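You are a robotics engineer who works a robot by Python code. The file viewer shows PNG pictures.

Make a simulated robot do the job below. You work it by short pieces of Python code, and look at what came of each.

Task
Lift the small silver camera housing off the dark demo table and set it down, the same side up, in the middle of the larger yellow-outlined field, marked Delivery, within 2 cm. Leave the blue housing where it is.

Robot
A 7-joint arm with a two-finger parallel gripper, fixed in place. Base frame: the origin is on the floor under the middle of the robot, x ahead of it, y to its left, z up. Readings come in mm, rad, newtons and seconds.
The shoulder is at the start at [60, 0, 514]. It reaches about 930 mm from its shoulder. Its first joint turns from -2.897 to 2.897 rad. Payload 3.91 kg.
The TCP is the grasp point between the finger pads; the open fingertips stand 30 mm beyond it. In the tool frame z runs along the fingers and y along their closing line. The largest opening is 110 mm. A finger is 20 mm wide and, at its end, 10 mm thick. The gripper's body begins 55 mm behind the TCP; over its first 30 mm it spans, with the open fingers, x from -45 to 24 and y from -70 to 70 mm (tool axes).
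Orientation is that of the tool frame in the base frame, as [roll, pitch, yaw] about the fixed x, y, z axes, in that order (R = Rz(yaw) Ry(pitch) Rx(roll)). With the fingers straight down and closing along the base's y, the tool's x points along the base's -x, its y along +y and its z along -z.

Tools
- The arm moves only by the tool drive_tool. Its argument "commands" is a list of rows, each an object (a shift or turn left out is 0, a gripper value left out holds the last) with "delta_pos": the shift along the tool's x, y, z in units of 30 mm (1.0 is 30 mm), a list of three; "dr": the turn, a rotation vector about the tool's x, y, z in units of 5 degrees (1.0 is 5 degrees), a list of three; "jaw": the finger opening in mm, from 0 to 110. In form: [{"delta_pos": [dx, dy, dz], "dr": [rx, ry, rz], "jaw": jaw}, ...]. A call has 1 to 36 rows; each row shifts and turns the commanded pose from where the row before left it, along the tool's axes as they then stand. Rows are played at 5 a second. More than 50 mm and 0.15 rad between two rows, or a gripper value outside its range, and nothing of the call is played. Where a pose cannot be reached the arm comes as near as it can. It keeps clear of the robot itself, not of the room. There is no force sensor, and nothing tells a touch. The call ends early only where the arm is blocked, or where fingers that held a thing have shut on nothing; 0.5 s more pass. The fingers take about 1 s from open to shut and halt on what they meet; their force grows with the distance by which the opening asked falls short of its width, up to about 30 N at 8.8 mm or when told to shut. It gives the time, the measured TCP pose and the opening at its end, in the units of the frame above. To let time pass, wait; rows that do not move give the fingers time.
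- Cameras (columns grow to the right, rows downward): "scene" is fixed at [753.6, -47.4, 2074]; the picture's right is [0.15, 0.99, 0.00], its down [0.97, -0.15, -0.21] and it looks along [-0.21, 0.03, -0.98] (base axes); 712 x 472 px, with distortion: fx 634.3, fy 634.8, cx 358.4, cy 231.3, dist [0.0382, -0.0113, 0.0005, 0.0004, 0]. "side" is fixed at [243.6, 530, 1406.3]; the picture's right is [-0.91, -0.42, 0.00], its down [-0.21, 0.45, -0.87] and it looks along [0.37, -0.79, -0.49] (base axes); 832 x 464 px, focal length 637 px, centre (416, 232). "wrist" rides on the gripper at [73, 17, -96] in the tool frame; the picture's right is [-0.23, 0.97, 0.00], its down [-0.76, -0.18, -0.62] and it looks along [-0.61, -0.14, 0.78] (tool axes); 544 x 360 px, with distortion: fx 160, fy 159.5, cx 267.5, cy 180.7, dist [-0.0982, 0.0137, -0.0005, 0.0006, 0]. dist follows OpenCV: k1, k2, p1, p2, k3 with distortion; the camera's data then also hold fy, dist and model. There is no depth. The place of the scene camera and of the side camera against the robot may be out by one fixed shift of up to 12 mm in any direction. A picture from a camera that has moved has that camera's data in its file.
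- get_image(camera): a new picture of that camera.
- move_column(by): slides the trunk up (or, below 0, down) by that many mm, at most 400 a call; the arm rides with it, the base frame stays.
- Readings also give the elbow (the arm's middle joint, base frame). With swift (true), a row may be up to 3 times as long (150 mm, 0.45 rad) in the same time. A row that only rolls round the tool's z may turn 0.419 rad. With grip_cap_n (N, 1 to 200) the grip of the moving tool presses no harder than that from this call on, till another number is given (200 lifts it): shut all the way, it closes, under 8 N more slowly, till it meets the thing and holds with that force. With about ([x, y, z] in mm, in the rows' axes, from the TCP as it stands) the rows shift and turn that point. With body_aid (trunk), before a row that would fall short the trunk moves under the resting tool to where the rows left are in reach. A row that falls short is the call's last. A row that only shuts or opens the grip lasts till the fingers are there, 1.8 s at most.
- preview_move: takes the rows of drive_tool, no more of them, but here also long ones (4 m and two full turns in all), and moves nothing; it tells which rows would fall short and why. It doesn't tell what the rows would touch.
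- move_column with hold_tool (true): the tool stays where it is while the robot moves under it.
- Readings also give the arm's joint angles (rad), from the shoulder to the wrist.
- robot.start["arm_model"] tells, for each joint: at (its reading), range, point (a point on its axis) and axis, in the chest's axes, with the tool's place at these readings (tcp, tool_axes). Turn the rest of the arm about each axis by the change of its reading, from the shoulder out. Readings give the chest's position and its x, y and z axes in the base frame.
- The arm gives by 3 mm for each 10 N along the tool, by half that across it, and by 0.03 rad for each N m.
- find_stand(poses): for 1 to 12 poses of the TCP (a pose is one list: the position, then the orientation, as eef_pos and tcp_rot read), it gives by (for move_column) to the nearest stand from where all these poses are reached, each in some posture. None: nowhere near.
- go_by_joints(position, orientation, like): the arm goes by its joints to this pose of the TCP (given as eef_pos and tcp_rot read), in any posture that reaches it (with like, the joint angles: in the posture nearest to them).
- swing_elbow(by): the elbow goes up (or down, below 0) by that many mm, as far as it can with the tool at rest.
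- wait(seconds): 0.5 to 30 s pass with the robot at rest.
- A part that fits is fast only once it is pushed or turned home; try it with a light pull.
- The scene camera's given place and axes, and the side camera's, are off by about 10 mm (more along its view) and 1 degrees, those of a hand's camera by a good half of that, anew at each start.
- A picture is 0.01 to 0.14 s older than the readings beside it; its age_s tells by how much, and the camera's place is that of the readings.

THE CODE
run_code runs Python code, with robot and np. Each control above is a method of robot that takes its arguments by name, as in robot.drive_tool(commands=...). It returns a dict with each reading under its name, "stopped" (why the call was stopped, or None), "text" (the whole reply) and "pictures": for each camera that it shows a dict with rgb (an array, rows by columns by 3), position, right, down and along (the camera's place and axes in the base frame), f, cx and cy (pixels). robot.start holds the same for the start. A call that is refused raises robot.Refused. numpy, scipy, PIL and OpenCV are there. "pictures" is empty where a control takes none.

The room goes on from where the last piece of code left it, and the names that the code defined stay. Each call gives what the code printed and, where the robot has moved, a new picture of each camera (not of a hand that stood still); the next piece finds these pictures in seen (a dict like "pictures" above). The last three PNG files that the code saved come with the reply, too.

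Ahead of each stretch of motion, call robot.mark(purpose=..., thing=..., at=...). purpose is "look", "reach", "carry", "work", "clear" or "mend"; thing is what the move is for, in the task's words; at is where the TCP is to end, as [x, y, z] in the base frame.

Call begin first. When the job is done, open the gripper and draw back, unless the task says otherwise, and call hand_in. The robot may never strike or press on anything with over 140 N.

Request:
begin()

```text
The code runs in /workdir/runs/start0.
time_s: 0.0
eef_pos: [299.2, -139.3, 830.5]
tcp_rot: [3.141, 0.0, 3.141]
finger_gap: 110.1
joint angles: [0.264, -0.204, -0.195, 1.442, -0.042, 1.901, -0.468]
elbow: [19.9, 2.2, 887.0]
trunk travel left (down, up): [-69.0, 121.0]
chest position: [0.5, 0.8, 514.1]
chest axes: [[1.0, 0.0, -0.0003], [0.0, 1.0, -0.0006], [0.0003, 0.0006, 1.0]]
at 0 s; pictures: scene, wrist, side
```

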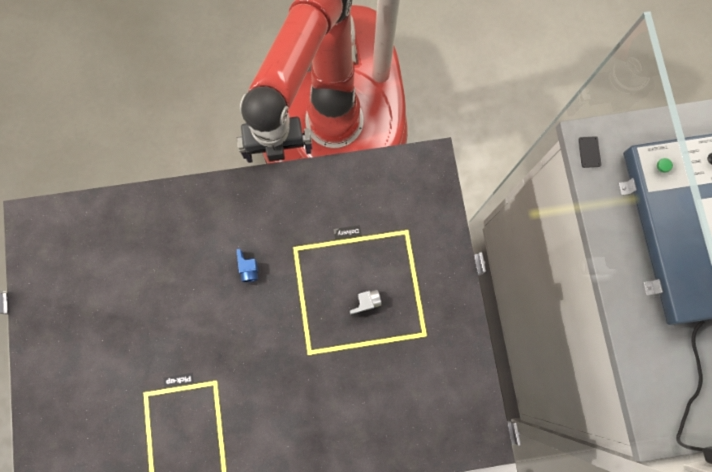

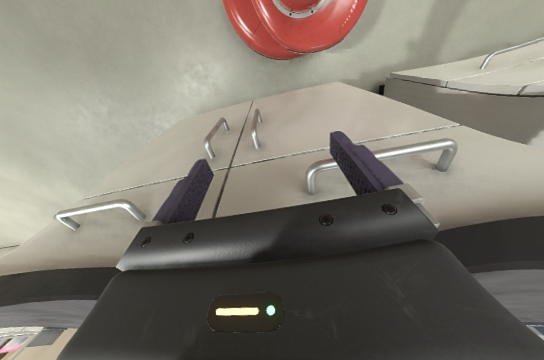

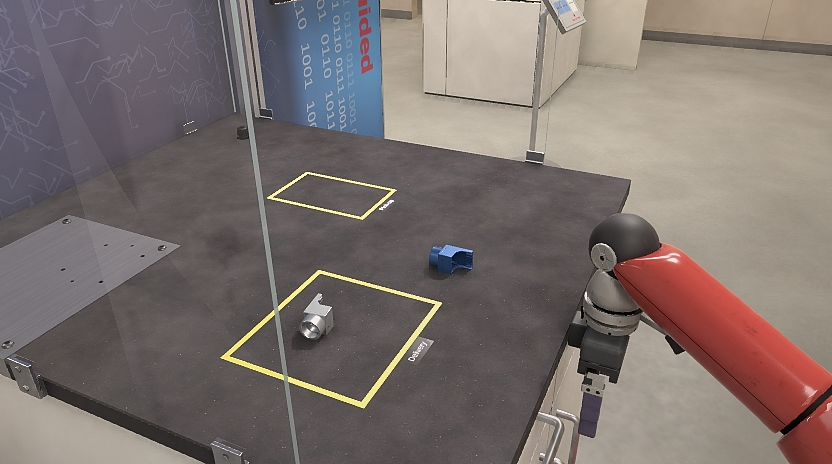

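```python
import cv2, json
from PIL import Image
S=robot.start
print({k:(v if k not in('pictures',) else list(v.keys())) for k,v in S.items()})
P=S['pictures']
for c in P: print(c,{k:v for k,v in P[c].items() if k!='rgb'})
def crop(img,box,s,name):
    im=Image.fromarray(img).crop(box); im=im.resize((im.width*s,im.height*s),Image.BICUBIC); im.save(name)
crop(P['scene']['rgb'],(220,210,450,370),5,'a.png')
crop(P['side']['rgb'],(210,230,490,420),4,'b.png')
crop(P['side']['rgb'],(280,280,360,350),12,'c.png')
```

```text
{'stopped': None, 'text': 'time_s: 0.0\neef_pos: [299.2, -139.3, 830.5]\ntcp_rot: [3.141, 0.0, 3.141]\nfinger_gap: 110.1\njoint angles: [0.264, -0.204, -0.195, 1.442, -0.042, 1.901, -0.468]\nelbow: [19.9, 2.2, 887.0]\ntrunk travel left (down, up): [-69.0, 121.0]\nchest position: [0.5, 0.8, 514.1]\nchest axes: [[1.0, 0.0, -0.0003], [0.0, 1.0, -0.0006], [0.0003, 0.0006, 1.0]]', 'time_s': 0.0, 'eef_pos': [299.2, -139.3, 830.5], 'tcp_rot': [3.141, 0.0, 3.141], 'finger_gap': 110.1, 'joint angles': [0.264, -0.204, -0.195, 1.442, -0.042, 1.901, -0.468], 'elbow': [19.9, 2.2, 887.0], 'trunk travel left (down, up)': [-69.0, 121.0], 'chest position': [0.5, 0.8, 514.1], 'chest axes': [[1.0, 0.0, -0.0003], [0.0, 1.0, -0.0006], [0.0003, 0.0006, 1.0]], 'pictures': ['scene', 'wrist', 'side'], 'arm_model': {'at': [0.26372, -0.20508, -0.19513, 1.44147, -0.04171, 1.90119, -0.46827], 'range': [[-2.86234, 2.86234], [-1.46608, 2.05949], [-2.56563, 2.56563], [0.03491, 2.56563], [-2.86234, 2.86234], [-2.00713, 2.00713], [-3.00197, 3.00197]], 'point': [[59.9, -0.2, -167.3], [59.9, -0.3, 0.2], [37.8, 5.6, 110.2], [19.5, 2.7, 374.4], [101.1, -40.4, 446.2], [299.5, -140.8, 522.4], [299.5, -140.8, 452.4]], 'axis': [[0.0003, 0.0006, -1.0], [0.2606, 0.9654, 0.0006], [-0.1968, 0.0525, 0.979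], [0.439, 0.8976, 0.0401], [0.844, -0.4272, 0.3243], [0.4514, 0.8923, 0.0007], [0.0003, 0.0006, -1.0]], 'slides': [False, False, False, False, False, False, False], 'tcp': [299.5, -140.7, 317.4], 'tool_axes': [[-1.0, 0.0, -0.0003], [0.0, 1.0, 0.0006], [0.0003, 0.0006, -1.0]]}}
scene {'position': array([ 753.6,  -47.4, 2074. ]), 'right': array([0.1527, 0.9883, 0.    ]), 'down': array([ 0.9656, -0.1492, -0.213 ]), 'along': array([-0.2105,  0.0325, -0.9771]), 'f': 634.3, 'cx': 358.4, 'cy': 231.3, 'fy': 634.8, 'dist': array([ 0.0382, -0.0113,  0.0005,  0.0004,  0.    ]), 'model': 'radial', 'age_s': 0.128}
wrist {'position': array([ 227.9, -122.3,  927.2]), 'right': array([ 0.2271,  0.9738, -0.0015]), 'down': array([ 0.7617, -0.1767,  0.6234]), 'along': array([ 0.6068, -0.1427, -0.7819]), 'f': 160.0, 'cx': 267.5, 'cy': 180.7, 'fy': 159.5, 'dist': array([-0.0982,  0.0137, -0.0005,  0.0006,  0.    ]), 'model': 'radial', 'age_s': 0.124}
side {'position': array([ 243.6,  530. , 1406.3]), 'right': array([-0.907 , -0.4212,  0.    ]), 'down': array([-0.2071,  0.4459, -0.8708]), 'along': array([ 0.3668, -0.7898, -0.4917]), 'f': 637.4, 'cx': 416.0, 'cy': 232.0, 'age_s': 0.109}
at 0 s; pictures: a.png, b.png, c.png
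```

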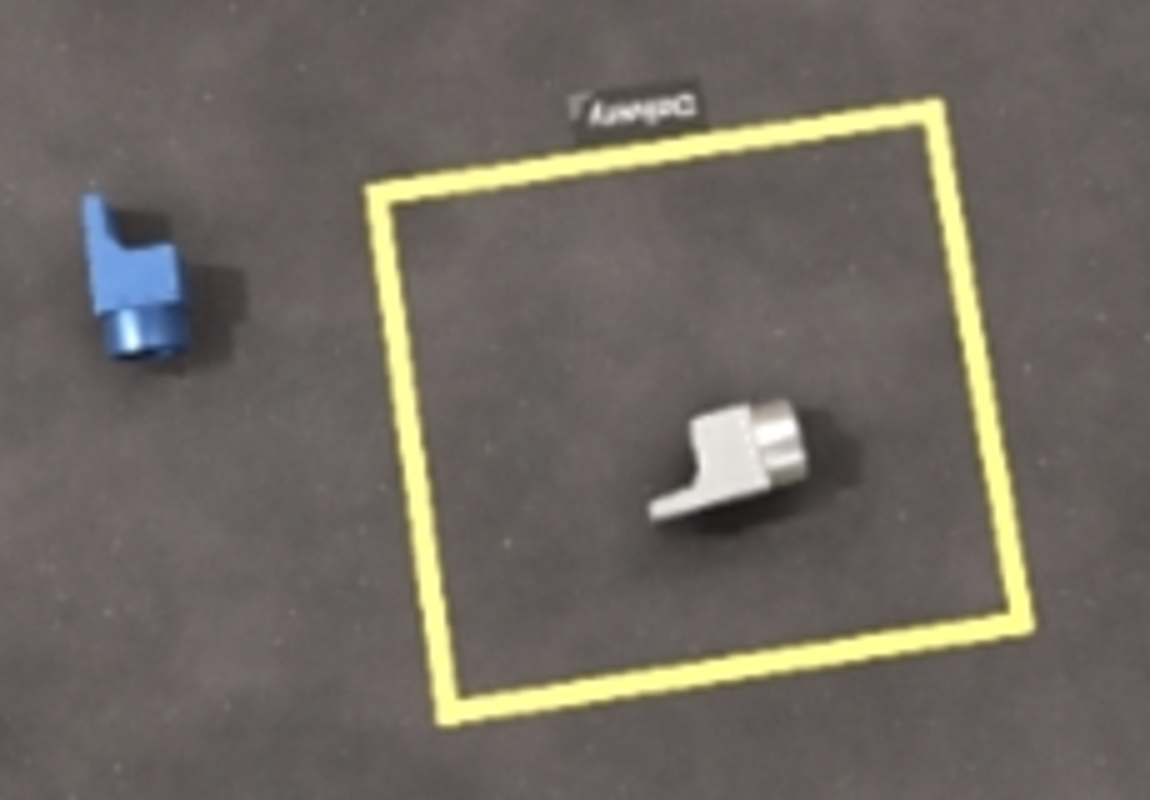

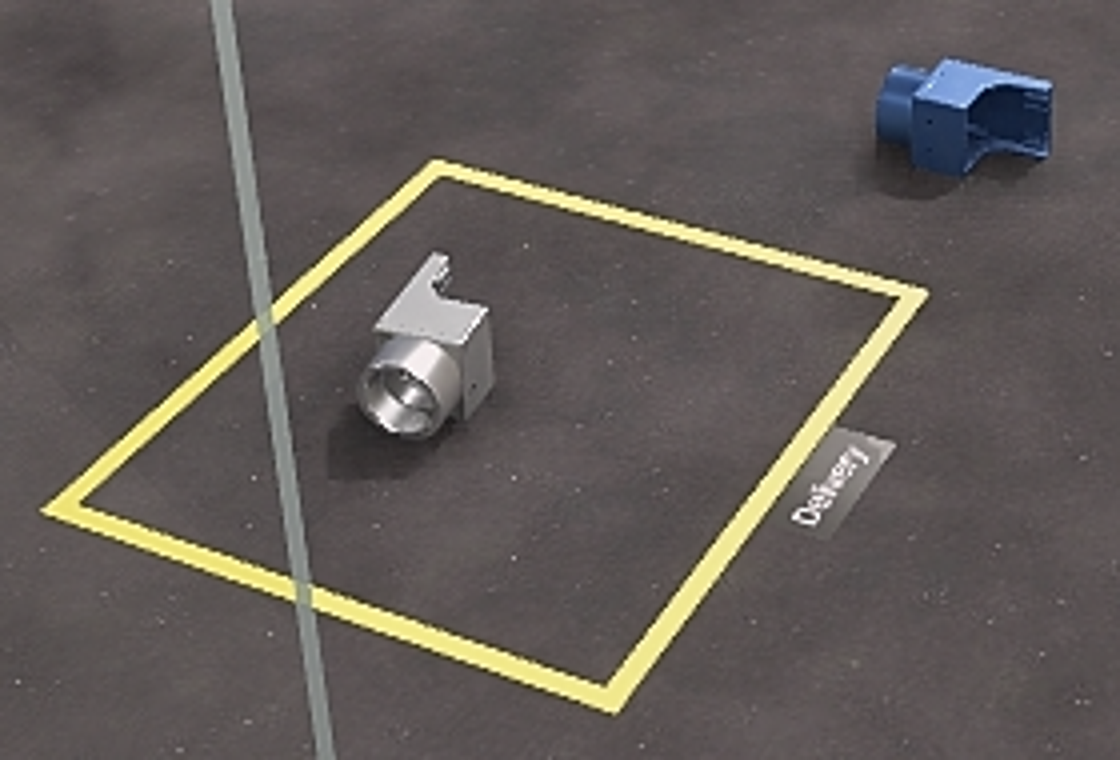

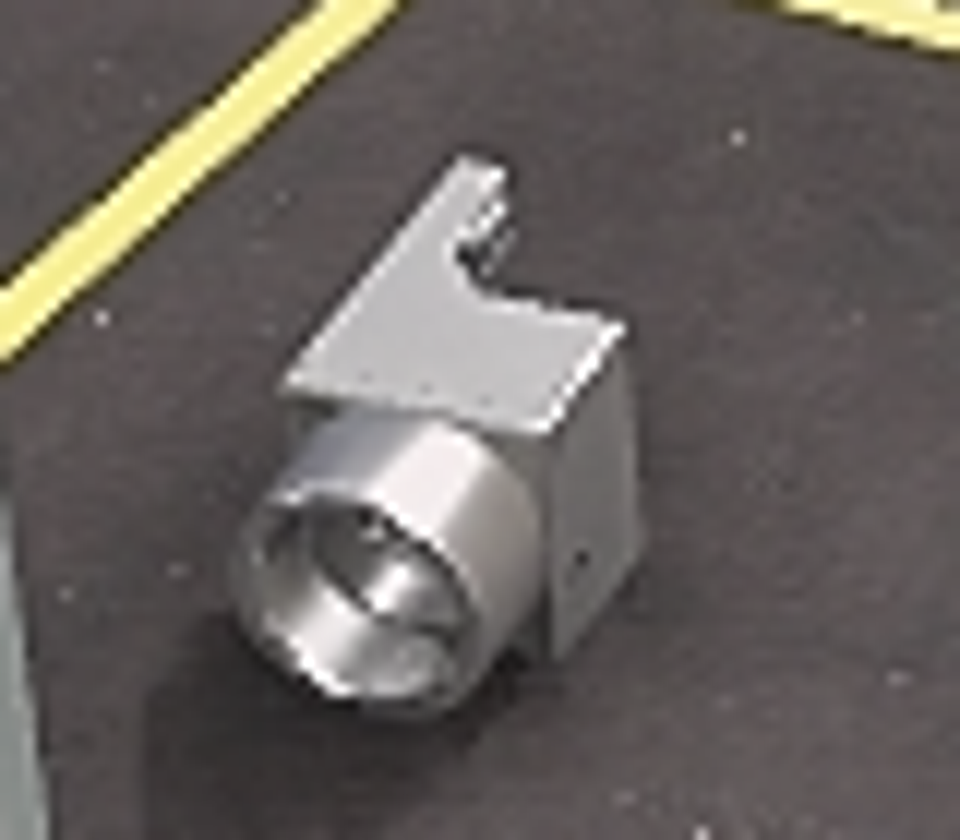

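```python
def ray(c,u,v):
    K=np.array([[c['f'],0,c['cx']],[0,c.get('fy',c['f']),c['cy']],[0,0,1]])
    d=np.array(c.get('dist',np.zeros(5)),float)
    p=cv2.undistortPointsIter(np.array([[[u,v]]],float),K,d,None,None,(3,100,1e-9))[0,0]
    r=p[0]*np.array(c['right'])+p[1]*np.array(c['down'])+np.array(c['along'])
    return np.array(c['position'],float),r/np.linalg.norm(r)
def proj(c,X):
    X=np.atleast_2d(X)-c['position']
    q=np.stack([X@c['right'],X@c['down'],X@c['along']],1)
    K=np.array([[c['f'],0,c['cx']],[0,c.get('fy',c['f']),c['cy']],[0,0,1]])
    return cv2.projectPoints(q,np.zeros(3),np.zeros(3),K,np.array(c.get('dist',np.zeros(5)),float))[0][:,0]
def tri(rs):
    A=np.zeros((3,3));b=np.zeros(3)
    for o,r in rs:
        M=np.eye(3)-np.outer(r,r);A+=M;b+=M@o
    X=np.linalg.solve(A,b)
    return X,[np.linalg.norm(np.cross(X-o,r)) for o,r in rs]
def onz(c,u,v,z):
    o,r=ray(c,u,v);return o+r*(z-o[2])/r[2]
np.set_printoptions(precision=1,suppress=True)
A=lambda x,y:(220+x/5-.5,210+y/5-.5)
B=lambda x,y:(210+x/4-.5,230+y/4-.5)
C=lambda x,y:(280+x/12-.5,280+y/12-.5)
pairs={'f_nr':(A(364,186),B(931,290)),'f_nl':(A(942,97),B(616,715)),'f_fl':(A(1036,630),B(40,511)),'f_fr':(A(440,727),B(436,157)),
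'h_front_near':(A(748,403),C(551,432)),'h_front_far':(A(769,486),C(282,385)),'h_back_near':(A(691,419),C(627,322)),'h_tail_far':(A(652,522),C(462,156)),'h_tail_near':(A(648,503),C(505,166)),
'tab_nr':((3.5,200),(630,179)),
'p1':((143.5,392),(397,190)),'p2':((217,380.5),(363,219))}
for k,(a,b) in pairs.items():
    print(k,*tri([ray(P['scene'],*a),ray(P['side'],*b)]))
crop(P['scene']['rgb'],(335,275,400,330),14,'a.png')
crop(P['side']['rgb'],(500,160,832,464),3,'b.png')
crop(P['scene']['rgb'],(200,0,520,260),4,'c.png')
```

```text
f_nr [ 510.9 -135.6  891.8] [np.float64(1.8527169006584405), np.float64(1.852716900658422)]
f_nl [510.8  86.9 894.1] [np.float64(1.9688647883937322), np.float64(1.9688647883936665)]
f_fl [712.2  86.4 893. ] [np.float64(0.6230333959901713), np.float64(0.623033395990299)]
f_fr [ 712.9 -135.3  891.1] [np.float64(0.04210474564272692), np.float64(0.042104745642745064)]
h_front_near [617.1  -6.3 922.9] [np.float64(0.5262513669851039), np.float64(0.5262513669850478)]
h_front_far [648.1  -3.2 921.4] [np.float64(0.8838357548639769), np.float64(0.8838357548641734)]
h_back_near [620.1 -27.3 922.3] [np.float64(1.1154775132017252), np.float64(1.115477513201938)]
h_tail_far [654.2 -47.2 921.1] [np.float64(0.6020928480262421), np.float64(0.6020928480264108)]
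h_tail_near [647.9 -47.2 921.8] [np.float64(1.2570086002436203), np.float64(1.2570086002435306)]
tab_nr [ 338.4 -667.2  890.1] [np.float64(4.008818802694807), np.float64(4.008818802694773)]
p1 [ 731.7 -436.7  885.9] [np.float64(0.1928351203902652), np.float64(0.19283512039050424)]
p2 [ 731.8 -304.   888.5] [np.float64(0.6855734716445557), np.float64(0.6855734716444198)]
at 0 s; pictures: a.png, b.png, c.png
```

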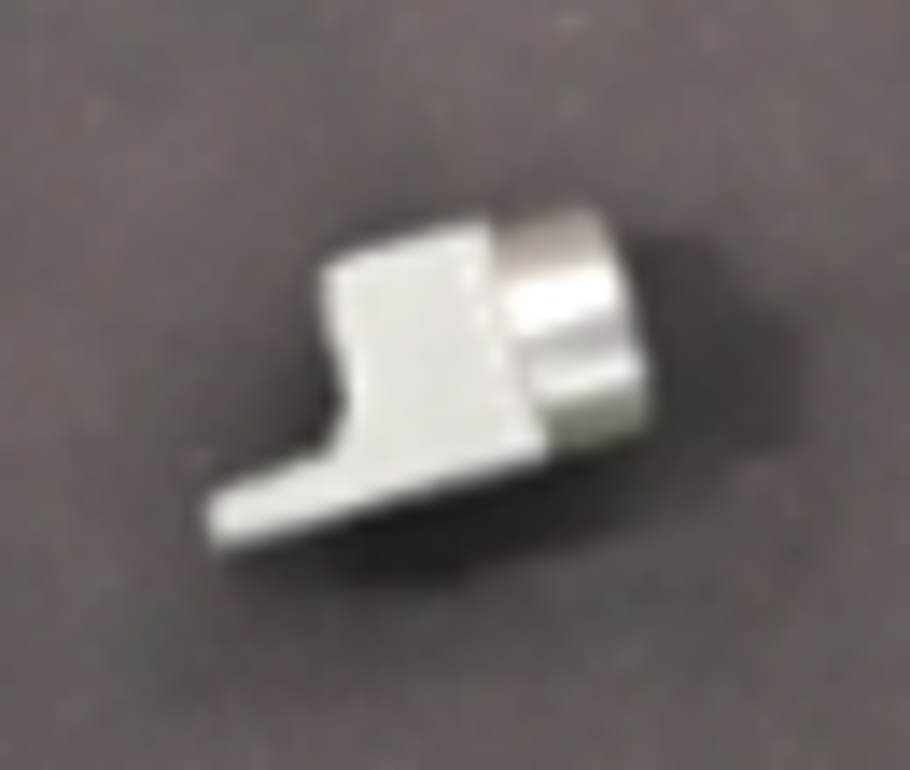

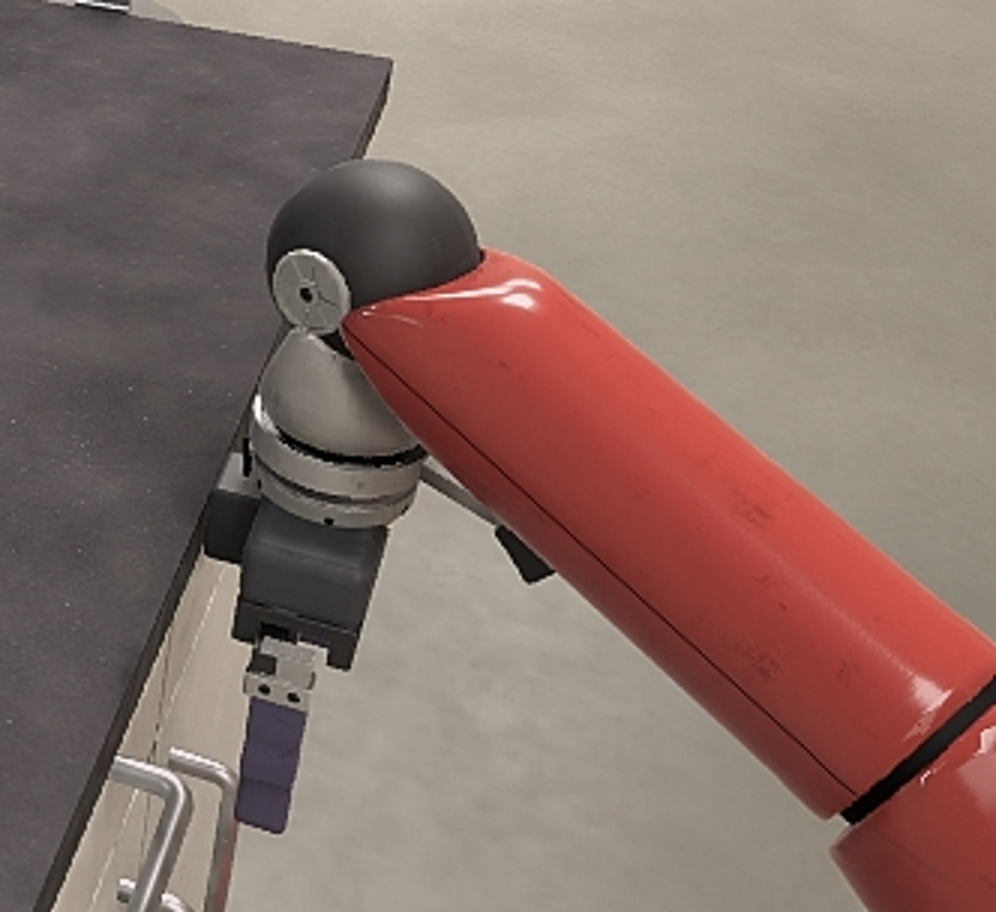

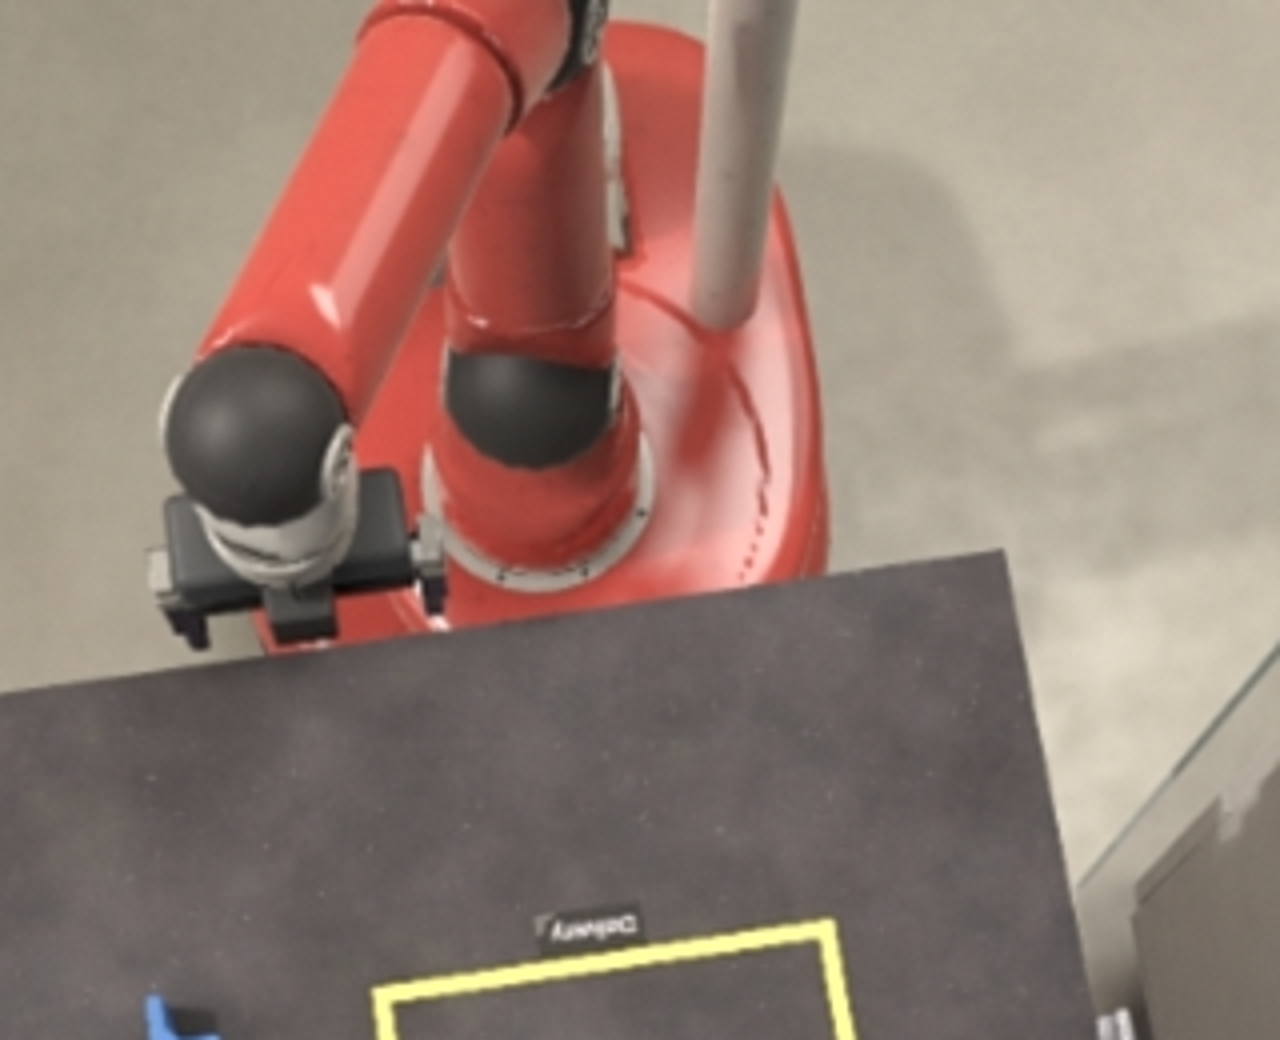

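```python
from scipy.spatial.transform import Rotation as Rot, Slerp
def RT(r): return np.array(r['eef_pos'],float),Rot.from_euler('xyz',r['tcp_rot']).as_matrix()
def overlay(c,segs,box,s,name):
    im=np.array(Image.fromarray(c['rgb']).crop(box).resize(((box[2]-box[0])*s,(box[3]-box[1])*s),Image.BICUBIC))
    for X in segs:
        q=(proj(c,np.array(X))-box[:2]+.5)*s
        if len(q)==1: cv2.circle(im,tuple(int(v) for v in q[0]),3,(0,255,0),-1)
        else: cv2.polylines(im,[q.round().astype(np.int32)],True,(0,255,0),1)
    Image.fromarray(im).save(name)
def hand(p,R,g):
    L=[]
    for s in(1,-1):
        L.append([p+R@np.array(v) for v in[(-10,s*g/2,30),(10,s*g/2,30),(10,s*(g/2+10),30),(-10,s*(g/2+10),30)]])
    L.append([p+R@np.array(v) for v in[(-45,-70,-55),(24,-70,-55),(24,70,-55),(-45,70,-55)]])
    L.append([p]);L.append([p-205*R[:,2]]);L.append([p+R@np.array([73,17,-96])])
    return L
p0,R0=RT(S)
overlay(P['side'],hand(p0,R0,110),(530,200,730,460),4,'a.png')
overlay(P['scene'],hand(p0,R0,110),(220,70,340,180),8,'b.png')
overlay(P['wrist'],hand(p0,R0,110)[:2],(0,0,544,360),2,'c.png')
print('edge',onz(P['scene'],450.5,137,893),onz(P['scene'],270,163,892))
def Rg(tilt,yaw):
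    return (Rot.from_euler('z',yaw,degrees=True)*Rot.from_euler('y',-tilt,degrees=True)).as_matrix()@np.diag([-1.,1,-1])
for t in(0,20,30,35,40):
    R=Rg(t,7.5);e=list(Rot.from_matrix(R).as_euler('xyz'))
    print(t,R[:,2]*100,robot.find_stand(poses=[[633,-16,925]+e,[625,-20,990]+e,[610,-24,925]+e])['text'])
R=Rg(0,-82.5);e=list(Rot.from_matrix(R).as_euler('xyz'))
print(robot.find_stand(poses=[[633,-16,925]+e])['text'])
```

```text
edge [339.4 199.8 893. ] [ 337.9 -157.7  892. ]
0 [   0.    0. -100.] by: None
20 [ 33.9   4.5 -94. ] by: None
30 [ 49.6   6.5 -86.6] by: None
35 [ 56.9   7.5 -81.9] by: None
40 [ 63.7   8.4 -76.6] by: None
by: None
at 0 s; pictures: scene, wrist, side, a.png, b.png, c.png
```

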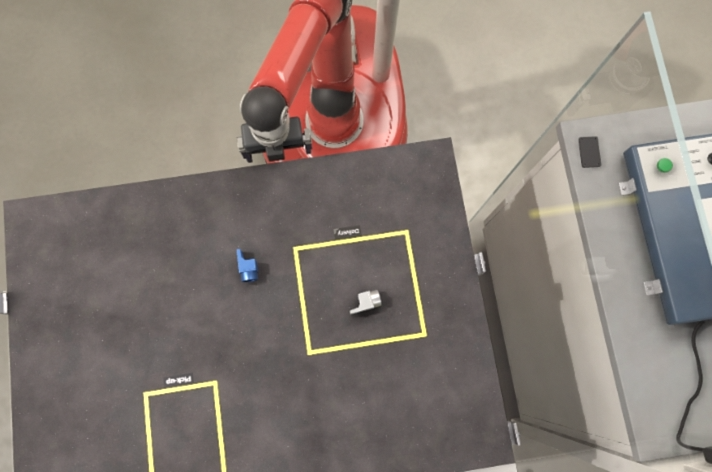

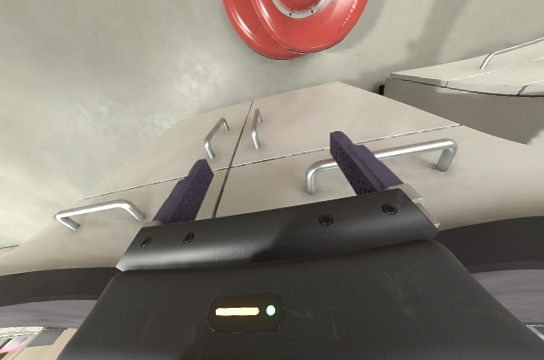

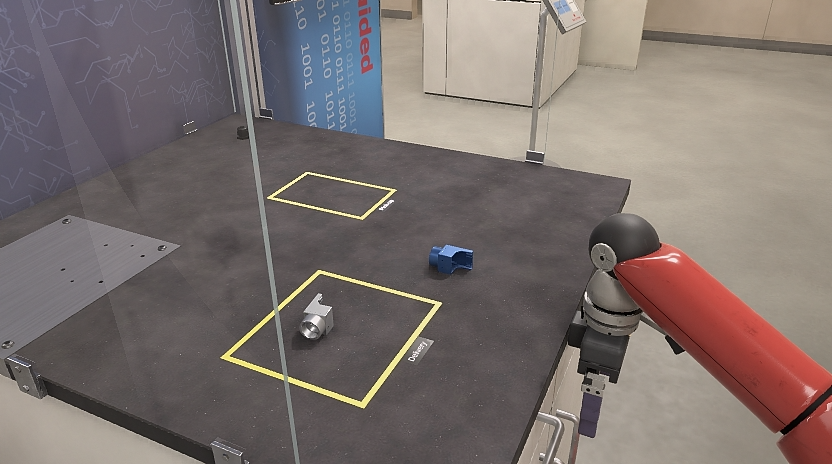

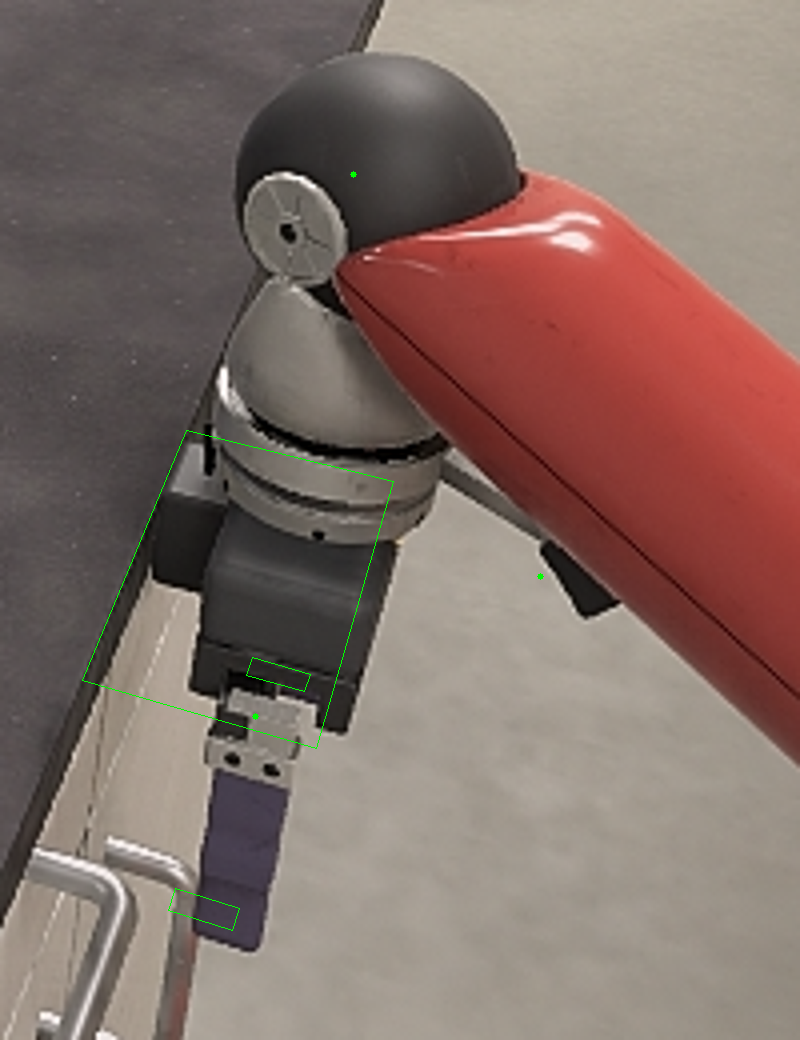

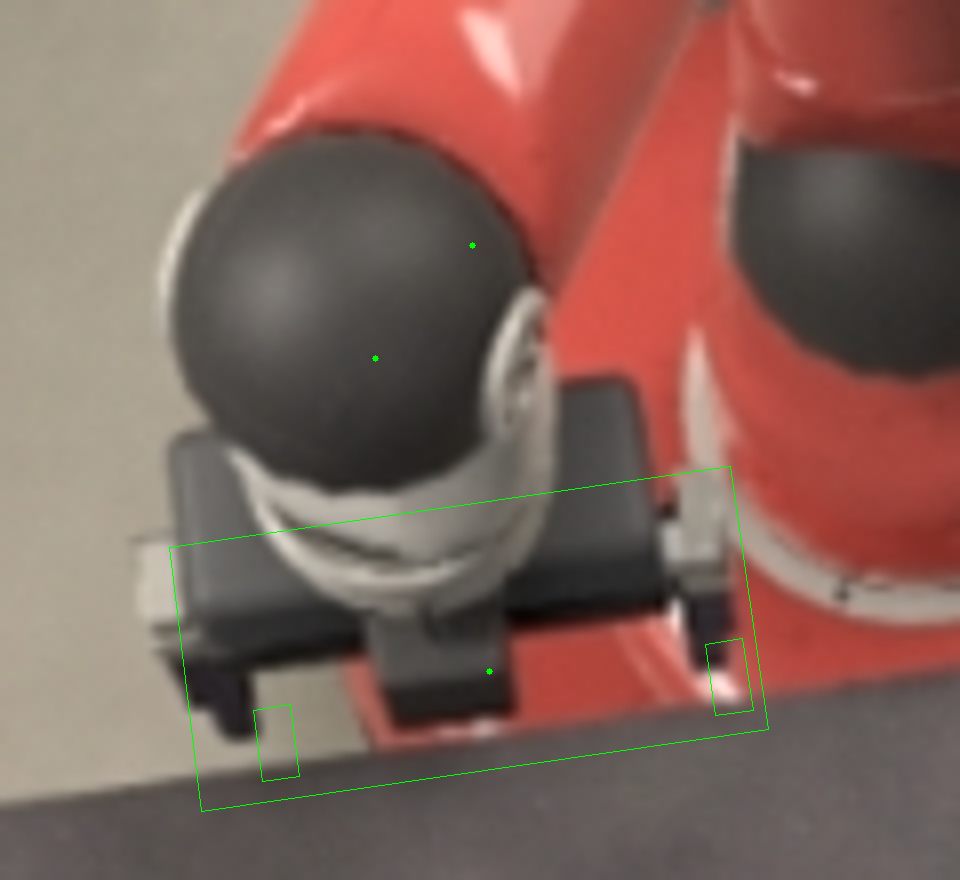

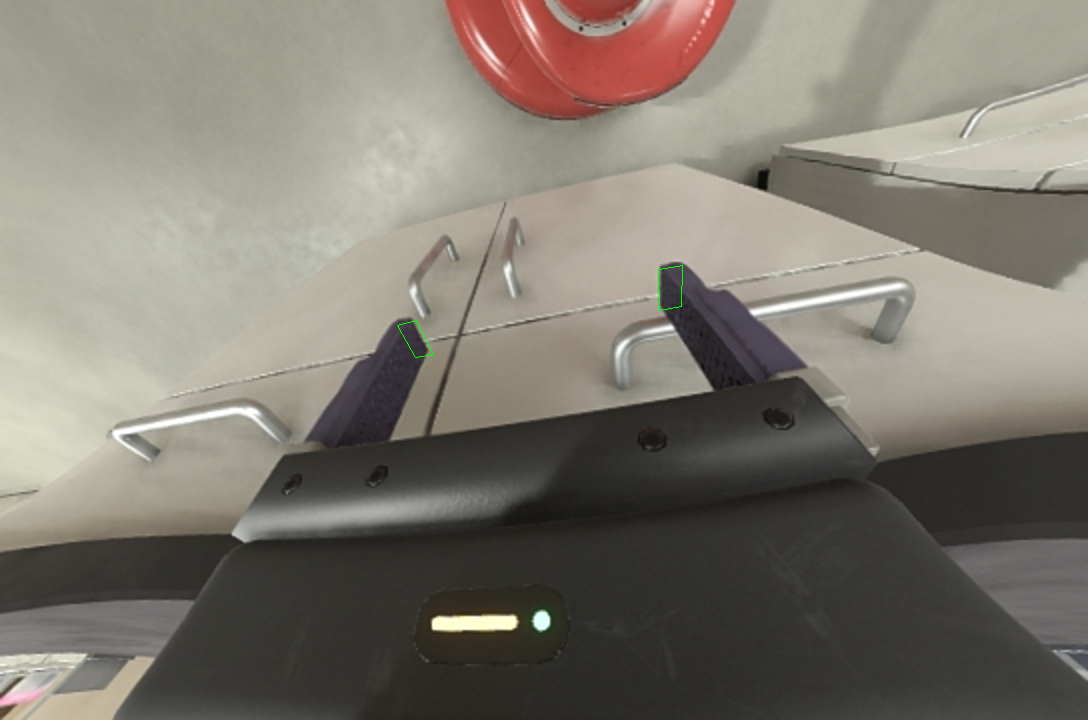

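```python
Sd=lambda x,y:(530+x/4-.5,200+y/4-.5)
Sc=lambda x,y:(220+x/8-.5,70+y/8-.5)
X,e=tri([ray(P['side'],*Sd(289,232)),ray(P['scene'],*Sc(520,372))])
print('wrist disc',X,e, 'rel to wrist centre',X-(p0+[0,0,205]))
X,e=tri([ray(P['side'],*Sd(379,190)),ray(P['scene'],*Sc(357,312))])
print('ball',X,e,X-(p0+[0,0,205]))
X,e=tri([ray(P['side'],*Sd(194,936)),ray(P['scene'],*Sc(728,668))])
print('tip',X,e,X-(p0+[10,65,-30]))
M=S['arm_model']
q0=np.array(M['at']);PT=np.array(M['point']);AX=np.array(M['axis']);AX/=np.linalg.norm(AX,axis=1)[:,None]
def fk(q,ch):
    R=np.eye(3);t=np.zeros(3);pts=[]
    for i in range(7):
        pts.append(R@PT[i]+t+ch)
        Ri=Rot.from_rotvec(AX[i]*(q[i]-q0[i])).as_matrix()
        t=t+R@(PT[i]-Ri@PT[i]);R=R@Ri
    return R@np.array(M['tcp'])+t+ch,R@np.array(M['tool_axes']).T,np.array(pts)
print(np.linalg.norm(PT[3]-PT[1]),np.linalg.norm(PT[5]-PT[3]))
for t in(20,30,35,40,45,50,55,60):
    R=Rg(t,7.5);e=[float(v) for v in Rot.from_matrix(R).as_euler('xyz')]
    g=np.array([656,-10,915])-22*R[:,2]
    print(t,g,np.linalg.norm(g-205*R[:,2]-[60,0,635]),[robot.find_stand(poses=[list(map(float,g+d))+e])['text'] for d in([0,0,0],[-10,0,30],[-10,0,60])])
```

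```text
wrist disc [ 308.5 -108.  1032.3] [np.float64(2.5766504976515883), np.float64(2.576650497651728)] rel to wrist centre [ 9.3 31.3 -3.2]
ball [ 289.4 -141.5 1032.7] [np.float64(2.534290010576964), np.float64(2.5342900105770205)] [-9.8 -2.2 -2.8]
tip [297.3 -77.9 792.1] [np.float64(3.6117433700005392), np.float64(3.6117433700005623)] [-11.9  -3.6  -8.4]
376.3865034774759 347.7013804976909
20 [648.5 -11.  935.7] 716.3434662705066 ['by: None', 'by: None', 'by: None']
30 [645.1 -11.4 934.1] 679.3348847221316 ['by: None', 'by: None', 'by: None']
35 [643.5 -11.6 933. ] 660.1838070993867 ['by: 100.0', 'by: None', 'by: None']
40 [642.  -11.8 931.9] 640.7537860643653 ['by: 100.0', 'by: 100.0', 'by: None']
45 [640.6 -12.  930.6] 621.1735073994348 ['by: 100.0', 'by: 100.0', 'by: 100.0']
50 [639.3 -12.2 929.1] 601.5846112819956 ['by: 100.0', 'by: 100.0', 'by: 100.0']
55 [638.1 -12.4 927.6] 582.142819172517 ['by: 100.0', 'by: 100.0', 'by: 100.0']
60 [637.1 -12.5 926. ] 563.018940378725 ['by: 100.0', 'by: 100.0', 'by: 100.0']
at 0 s; pictures: scene, wrist, side
```

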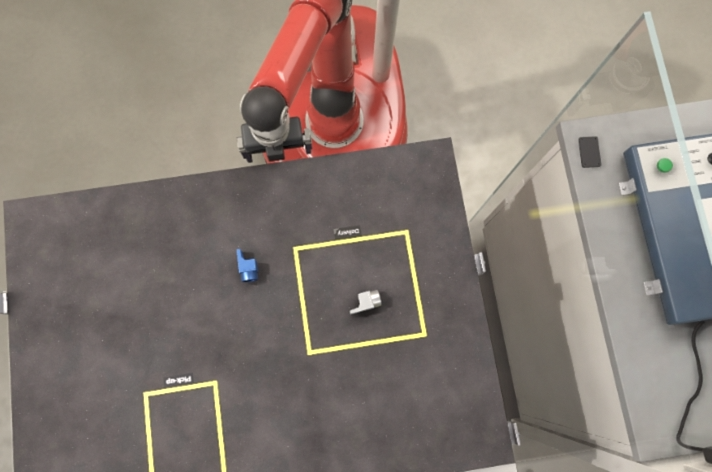

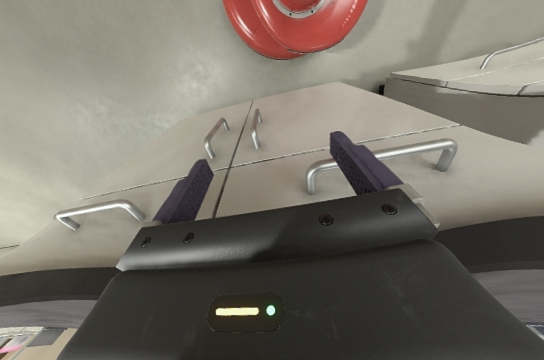

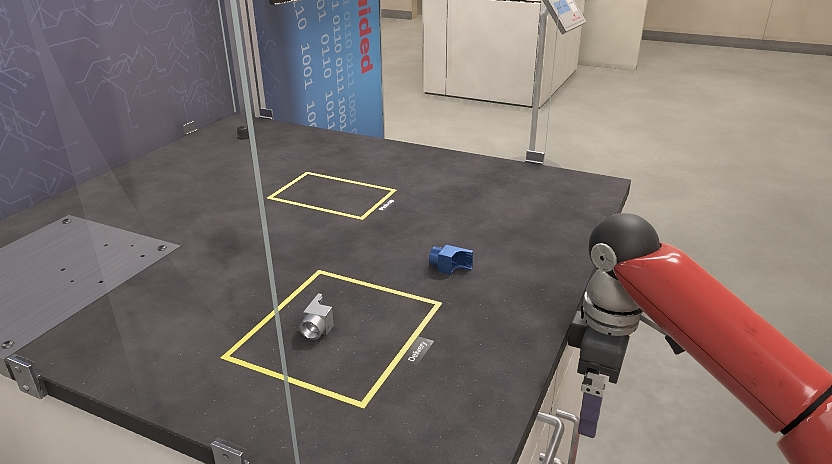

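```python
def rows_from(p,R,poses,jaws=None):
    out=[]
    for i,(pn,Rn) in enumerate(poses):
        r={'delta_pos':[float(v) for v in R.T@(pn-p)/30],'dr':[float(v) for v in Rot.from_matrix(R.T@Rn).as_rotvec(degrees=True)/5]}
        if jaws is not None and jaws[i] is not None: r['jaw']=float(jaws[i])
        out.append(r);p,R=pn,Rn
    return out
def bez(pts,n,Ra,Rb):
    pts=np.array(pts,float);T=np.linspace(0,1,400)
    def ev(t):
        q=pts
        while len(q)>1:q=q[:-1]*(1-t)+q[1:]*t
        return q[0]
    X=np.array([ev(t) for t in T]);L=np.r_[0,np.cumsum(np.linalg.norm(np.diff(X,axis=0),axis=1))];L/=L[-1]
    sl=Slerp([0,1],Rot.from_matrix([Ra,Rb]));out=[]
    for i in range(1,n+1):
        s=min(1,.5-.5*np.cos(np.pi*i/n))
        out.append((np.array([np.interp(s,L,X[:,k]) for k in range(3)]),sl(s).as_matrix()))
    return out
RG=Rg(40,7.5)
g=np.array([640.,-12,933])
pre=g-65*RG[:,2]
robot.mark(purpose='reach',thing='small silver camera housing',at=[float(v) for v in pre])
r=robot.move_column(by=118);print(r['text'])
p,R=RT(r)
poses=bez([p,p+[30,12,55],pre-45*RG[:,2]+[-30,0,0],pre],15,R,RG)
rows=rows_from(p,R,poses,[None]*7+[90]+[None]*7)
pv=robot.preview_move(commands=rows);print(pv)
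```

```text
time_s: 1.8
eef_pos: [299.0, -139.6, 949.7]
tcp_rot: [3.141, 0.0, 3.141]
finger_gap: 110.1
joint angles: [0.26, -0.208, -0.199, 1.449, -0.044, 1.897, -0.468]
elbow: [17.7, 2.4, 1008.3]
trunk travel left (down, up): [-187.0, 3.0]
chest position: [-0.0, -0.1, 633.9]
chest axes: [[1.0, 0.0, -0.0001], [0.0, 1.0, -0.0005], [0.0001, 0.0005, 1.0]]
{'stopped': None, 'text': 'every row is in reach', 'every row is in reach': '', 'pictures': {}}
at 2 s; pictures: scene, wrist, side
```

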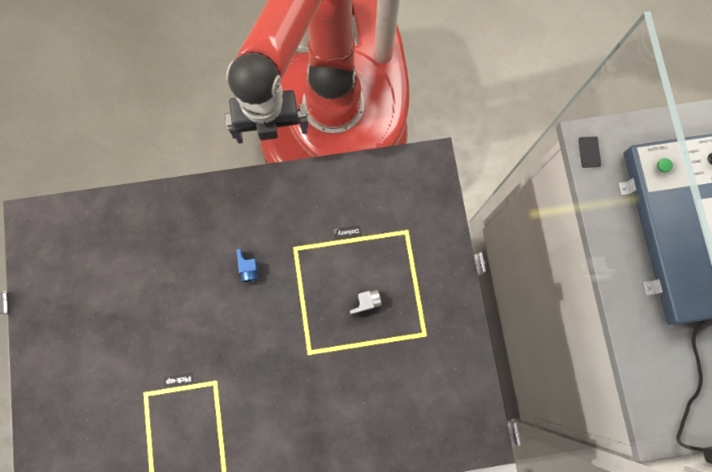

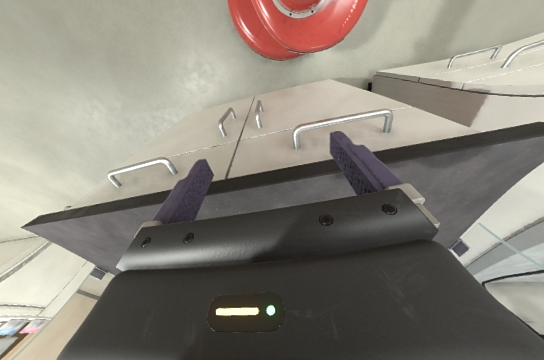

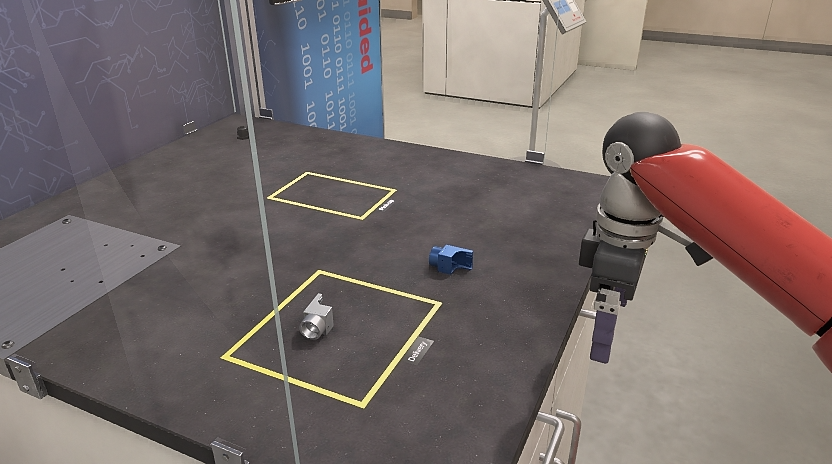

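```python
P1=dict(seen);p1,R1=RT(r)
print(np.array([q[0] for q in poses]))
r=robot.drive_tool(commands=rows);print(r['text'],r['stopped'])
print(pre,Rot.from_matrix(RG).as_euler('xyz').tolist())
```

```text
[[ 300.9 -138.8  952.8]
 [ 307.9 -135.8  960.6]
 [ 321.3 -129.6  970.3]
 [ 341.  -120.3  979.6]
 [ 365.9 -108.6  987.6]
 [ 394.7  -95.2  994. ]
 [ 425.9  -80.9  998.6]
 [ 458.2  -66.5 1001.2]
 [ 490.   -52.9 1002. ]
 [ 520.   -40.7 1000.8]
 [ 546.8  -30.8  998. ]
 [ 568.9  -23.6  993.8]
 [ 585.4  -19.4  988.9]
 [ 595.3  -17.7  984.6]
 [ 598.6  -17.5  982.8]]
time_s: 5.9
eef_pos: [598.1, -18.6, 982.3]
tcp_rot: [-3.134, 0.695, -3.006]
finger_gap: 89.9
joint angles: [0.079, 0.143, -0.012, 1.115, 0.15, 1.203, -0.227]
elbow: [149.8, -8.3, 998.8]
joints allow a turn about the tool's z of: [3.316, -2.793]
trunk travel left (down, up): [-187.0, 3.0]
chest position: [0.9, 0.8, 633.1]
chest axes: [[1.0, 0.0, -0.0016], [0.0, 1.0, -0.001], [0.0016, 0.001, 1.0]] None
[598.6 -17.5 982.8] [-3.141592653589793, 0.6981317007977319, -3.0106929596902186]
at 6 s; pictures: scene, wrist, side
```

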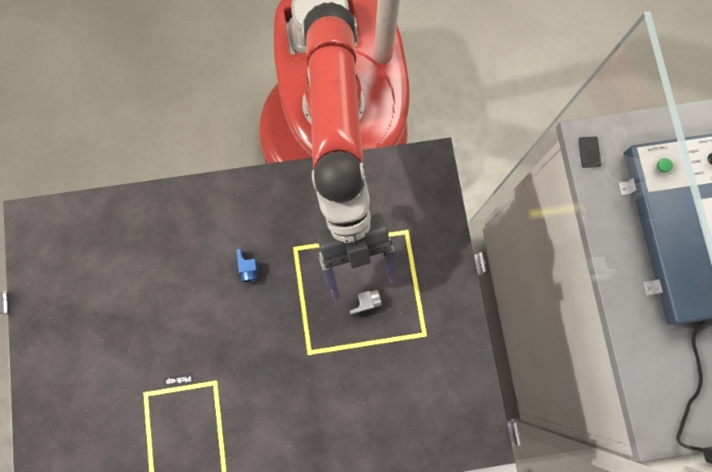

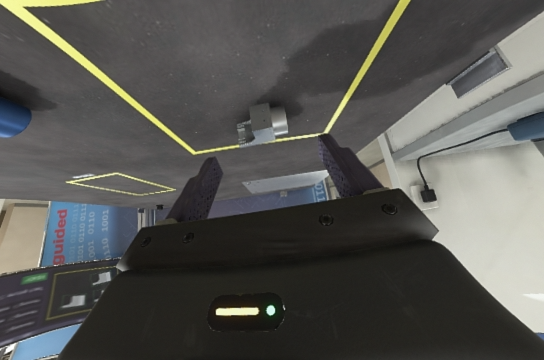

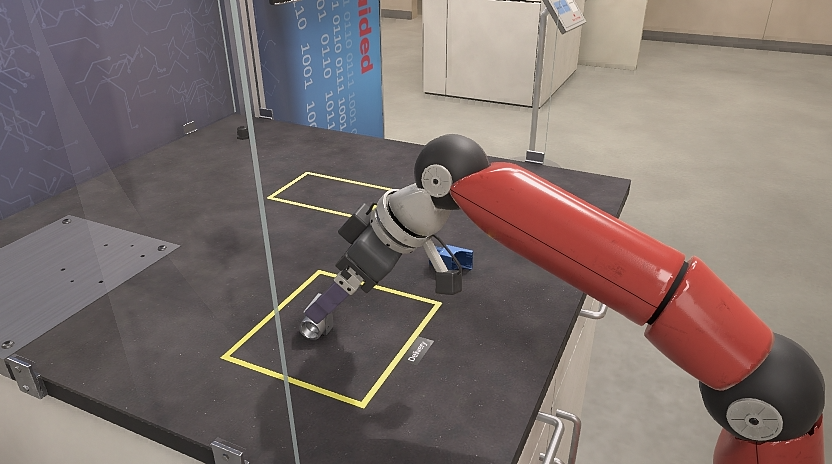

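```python
P2=dict(seen);p2,R2=RT(r)
overlay(P2['side'],hand(p2,R2,90)[:2],(280,250,380,350),10,'a.png')
overlay(P2['scene'],hand(p2,R2,90)[:2],(310,230,410,330),10,'b.png')
overlay(P2['wrist'],hand(p2,R2,90)[:2],(180,80,360,200),7,'c.png')
```

```text
at 6 s; pictures: a.png, b.png, c.png
```

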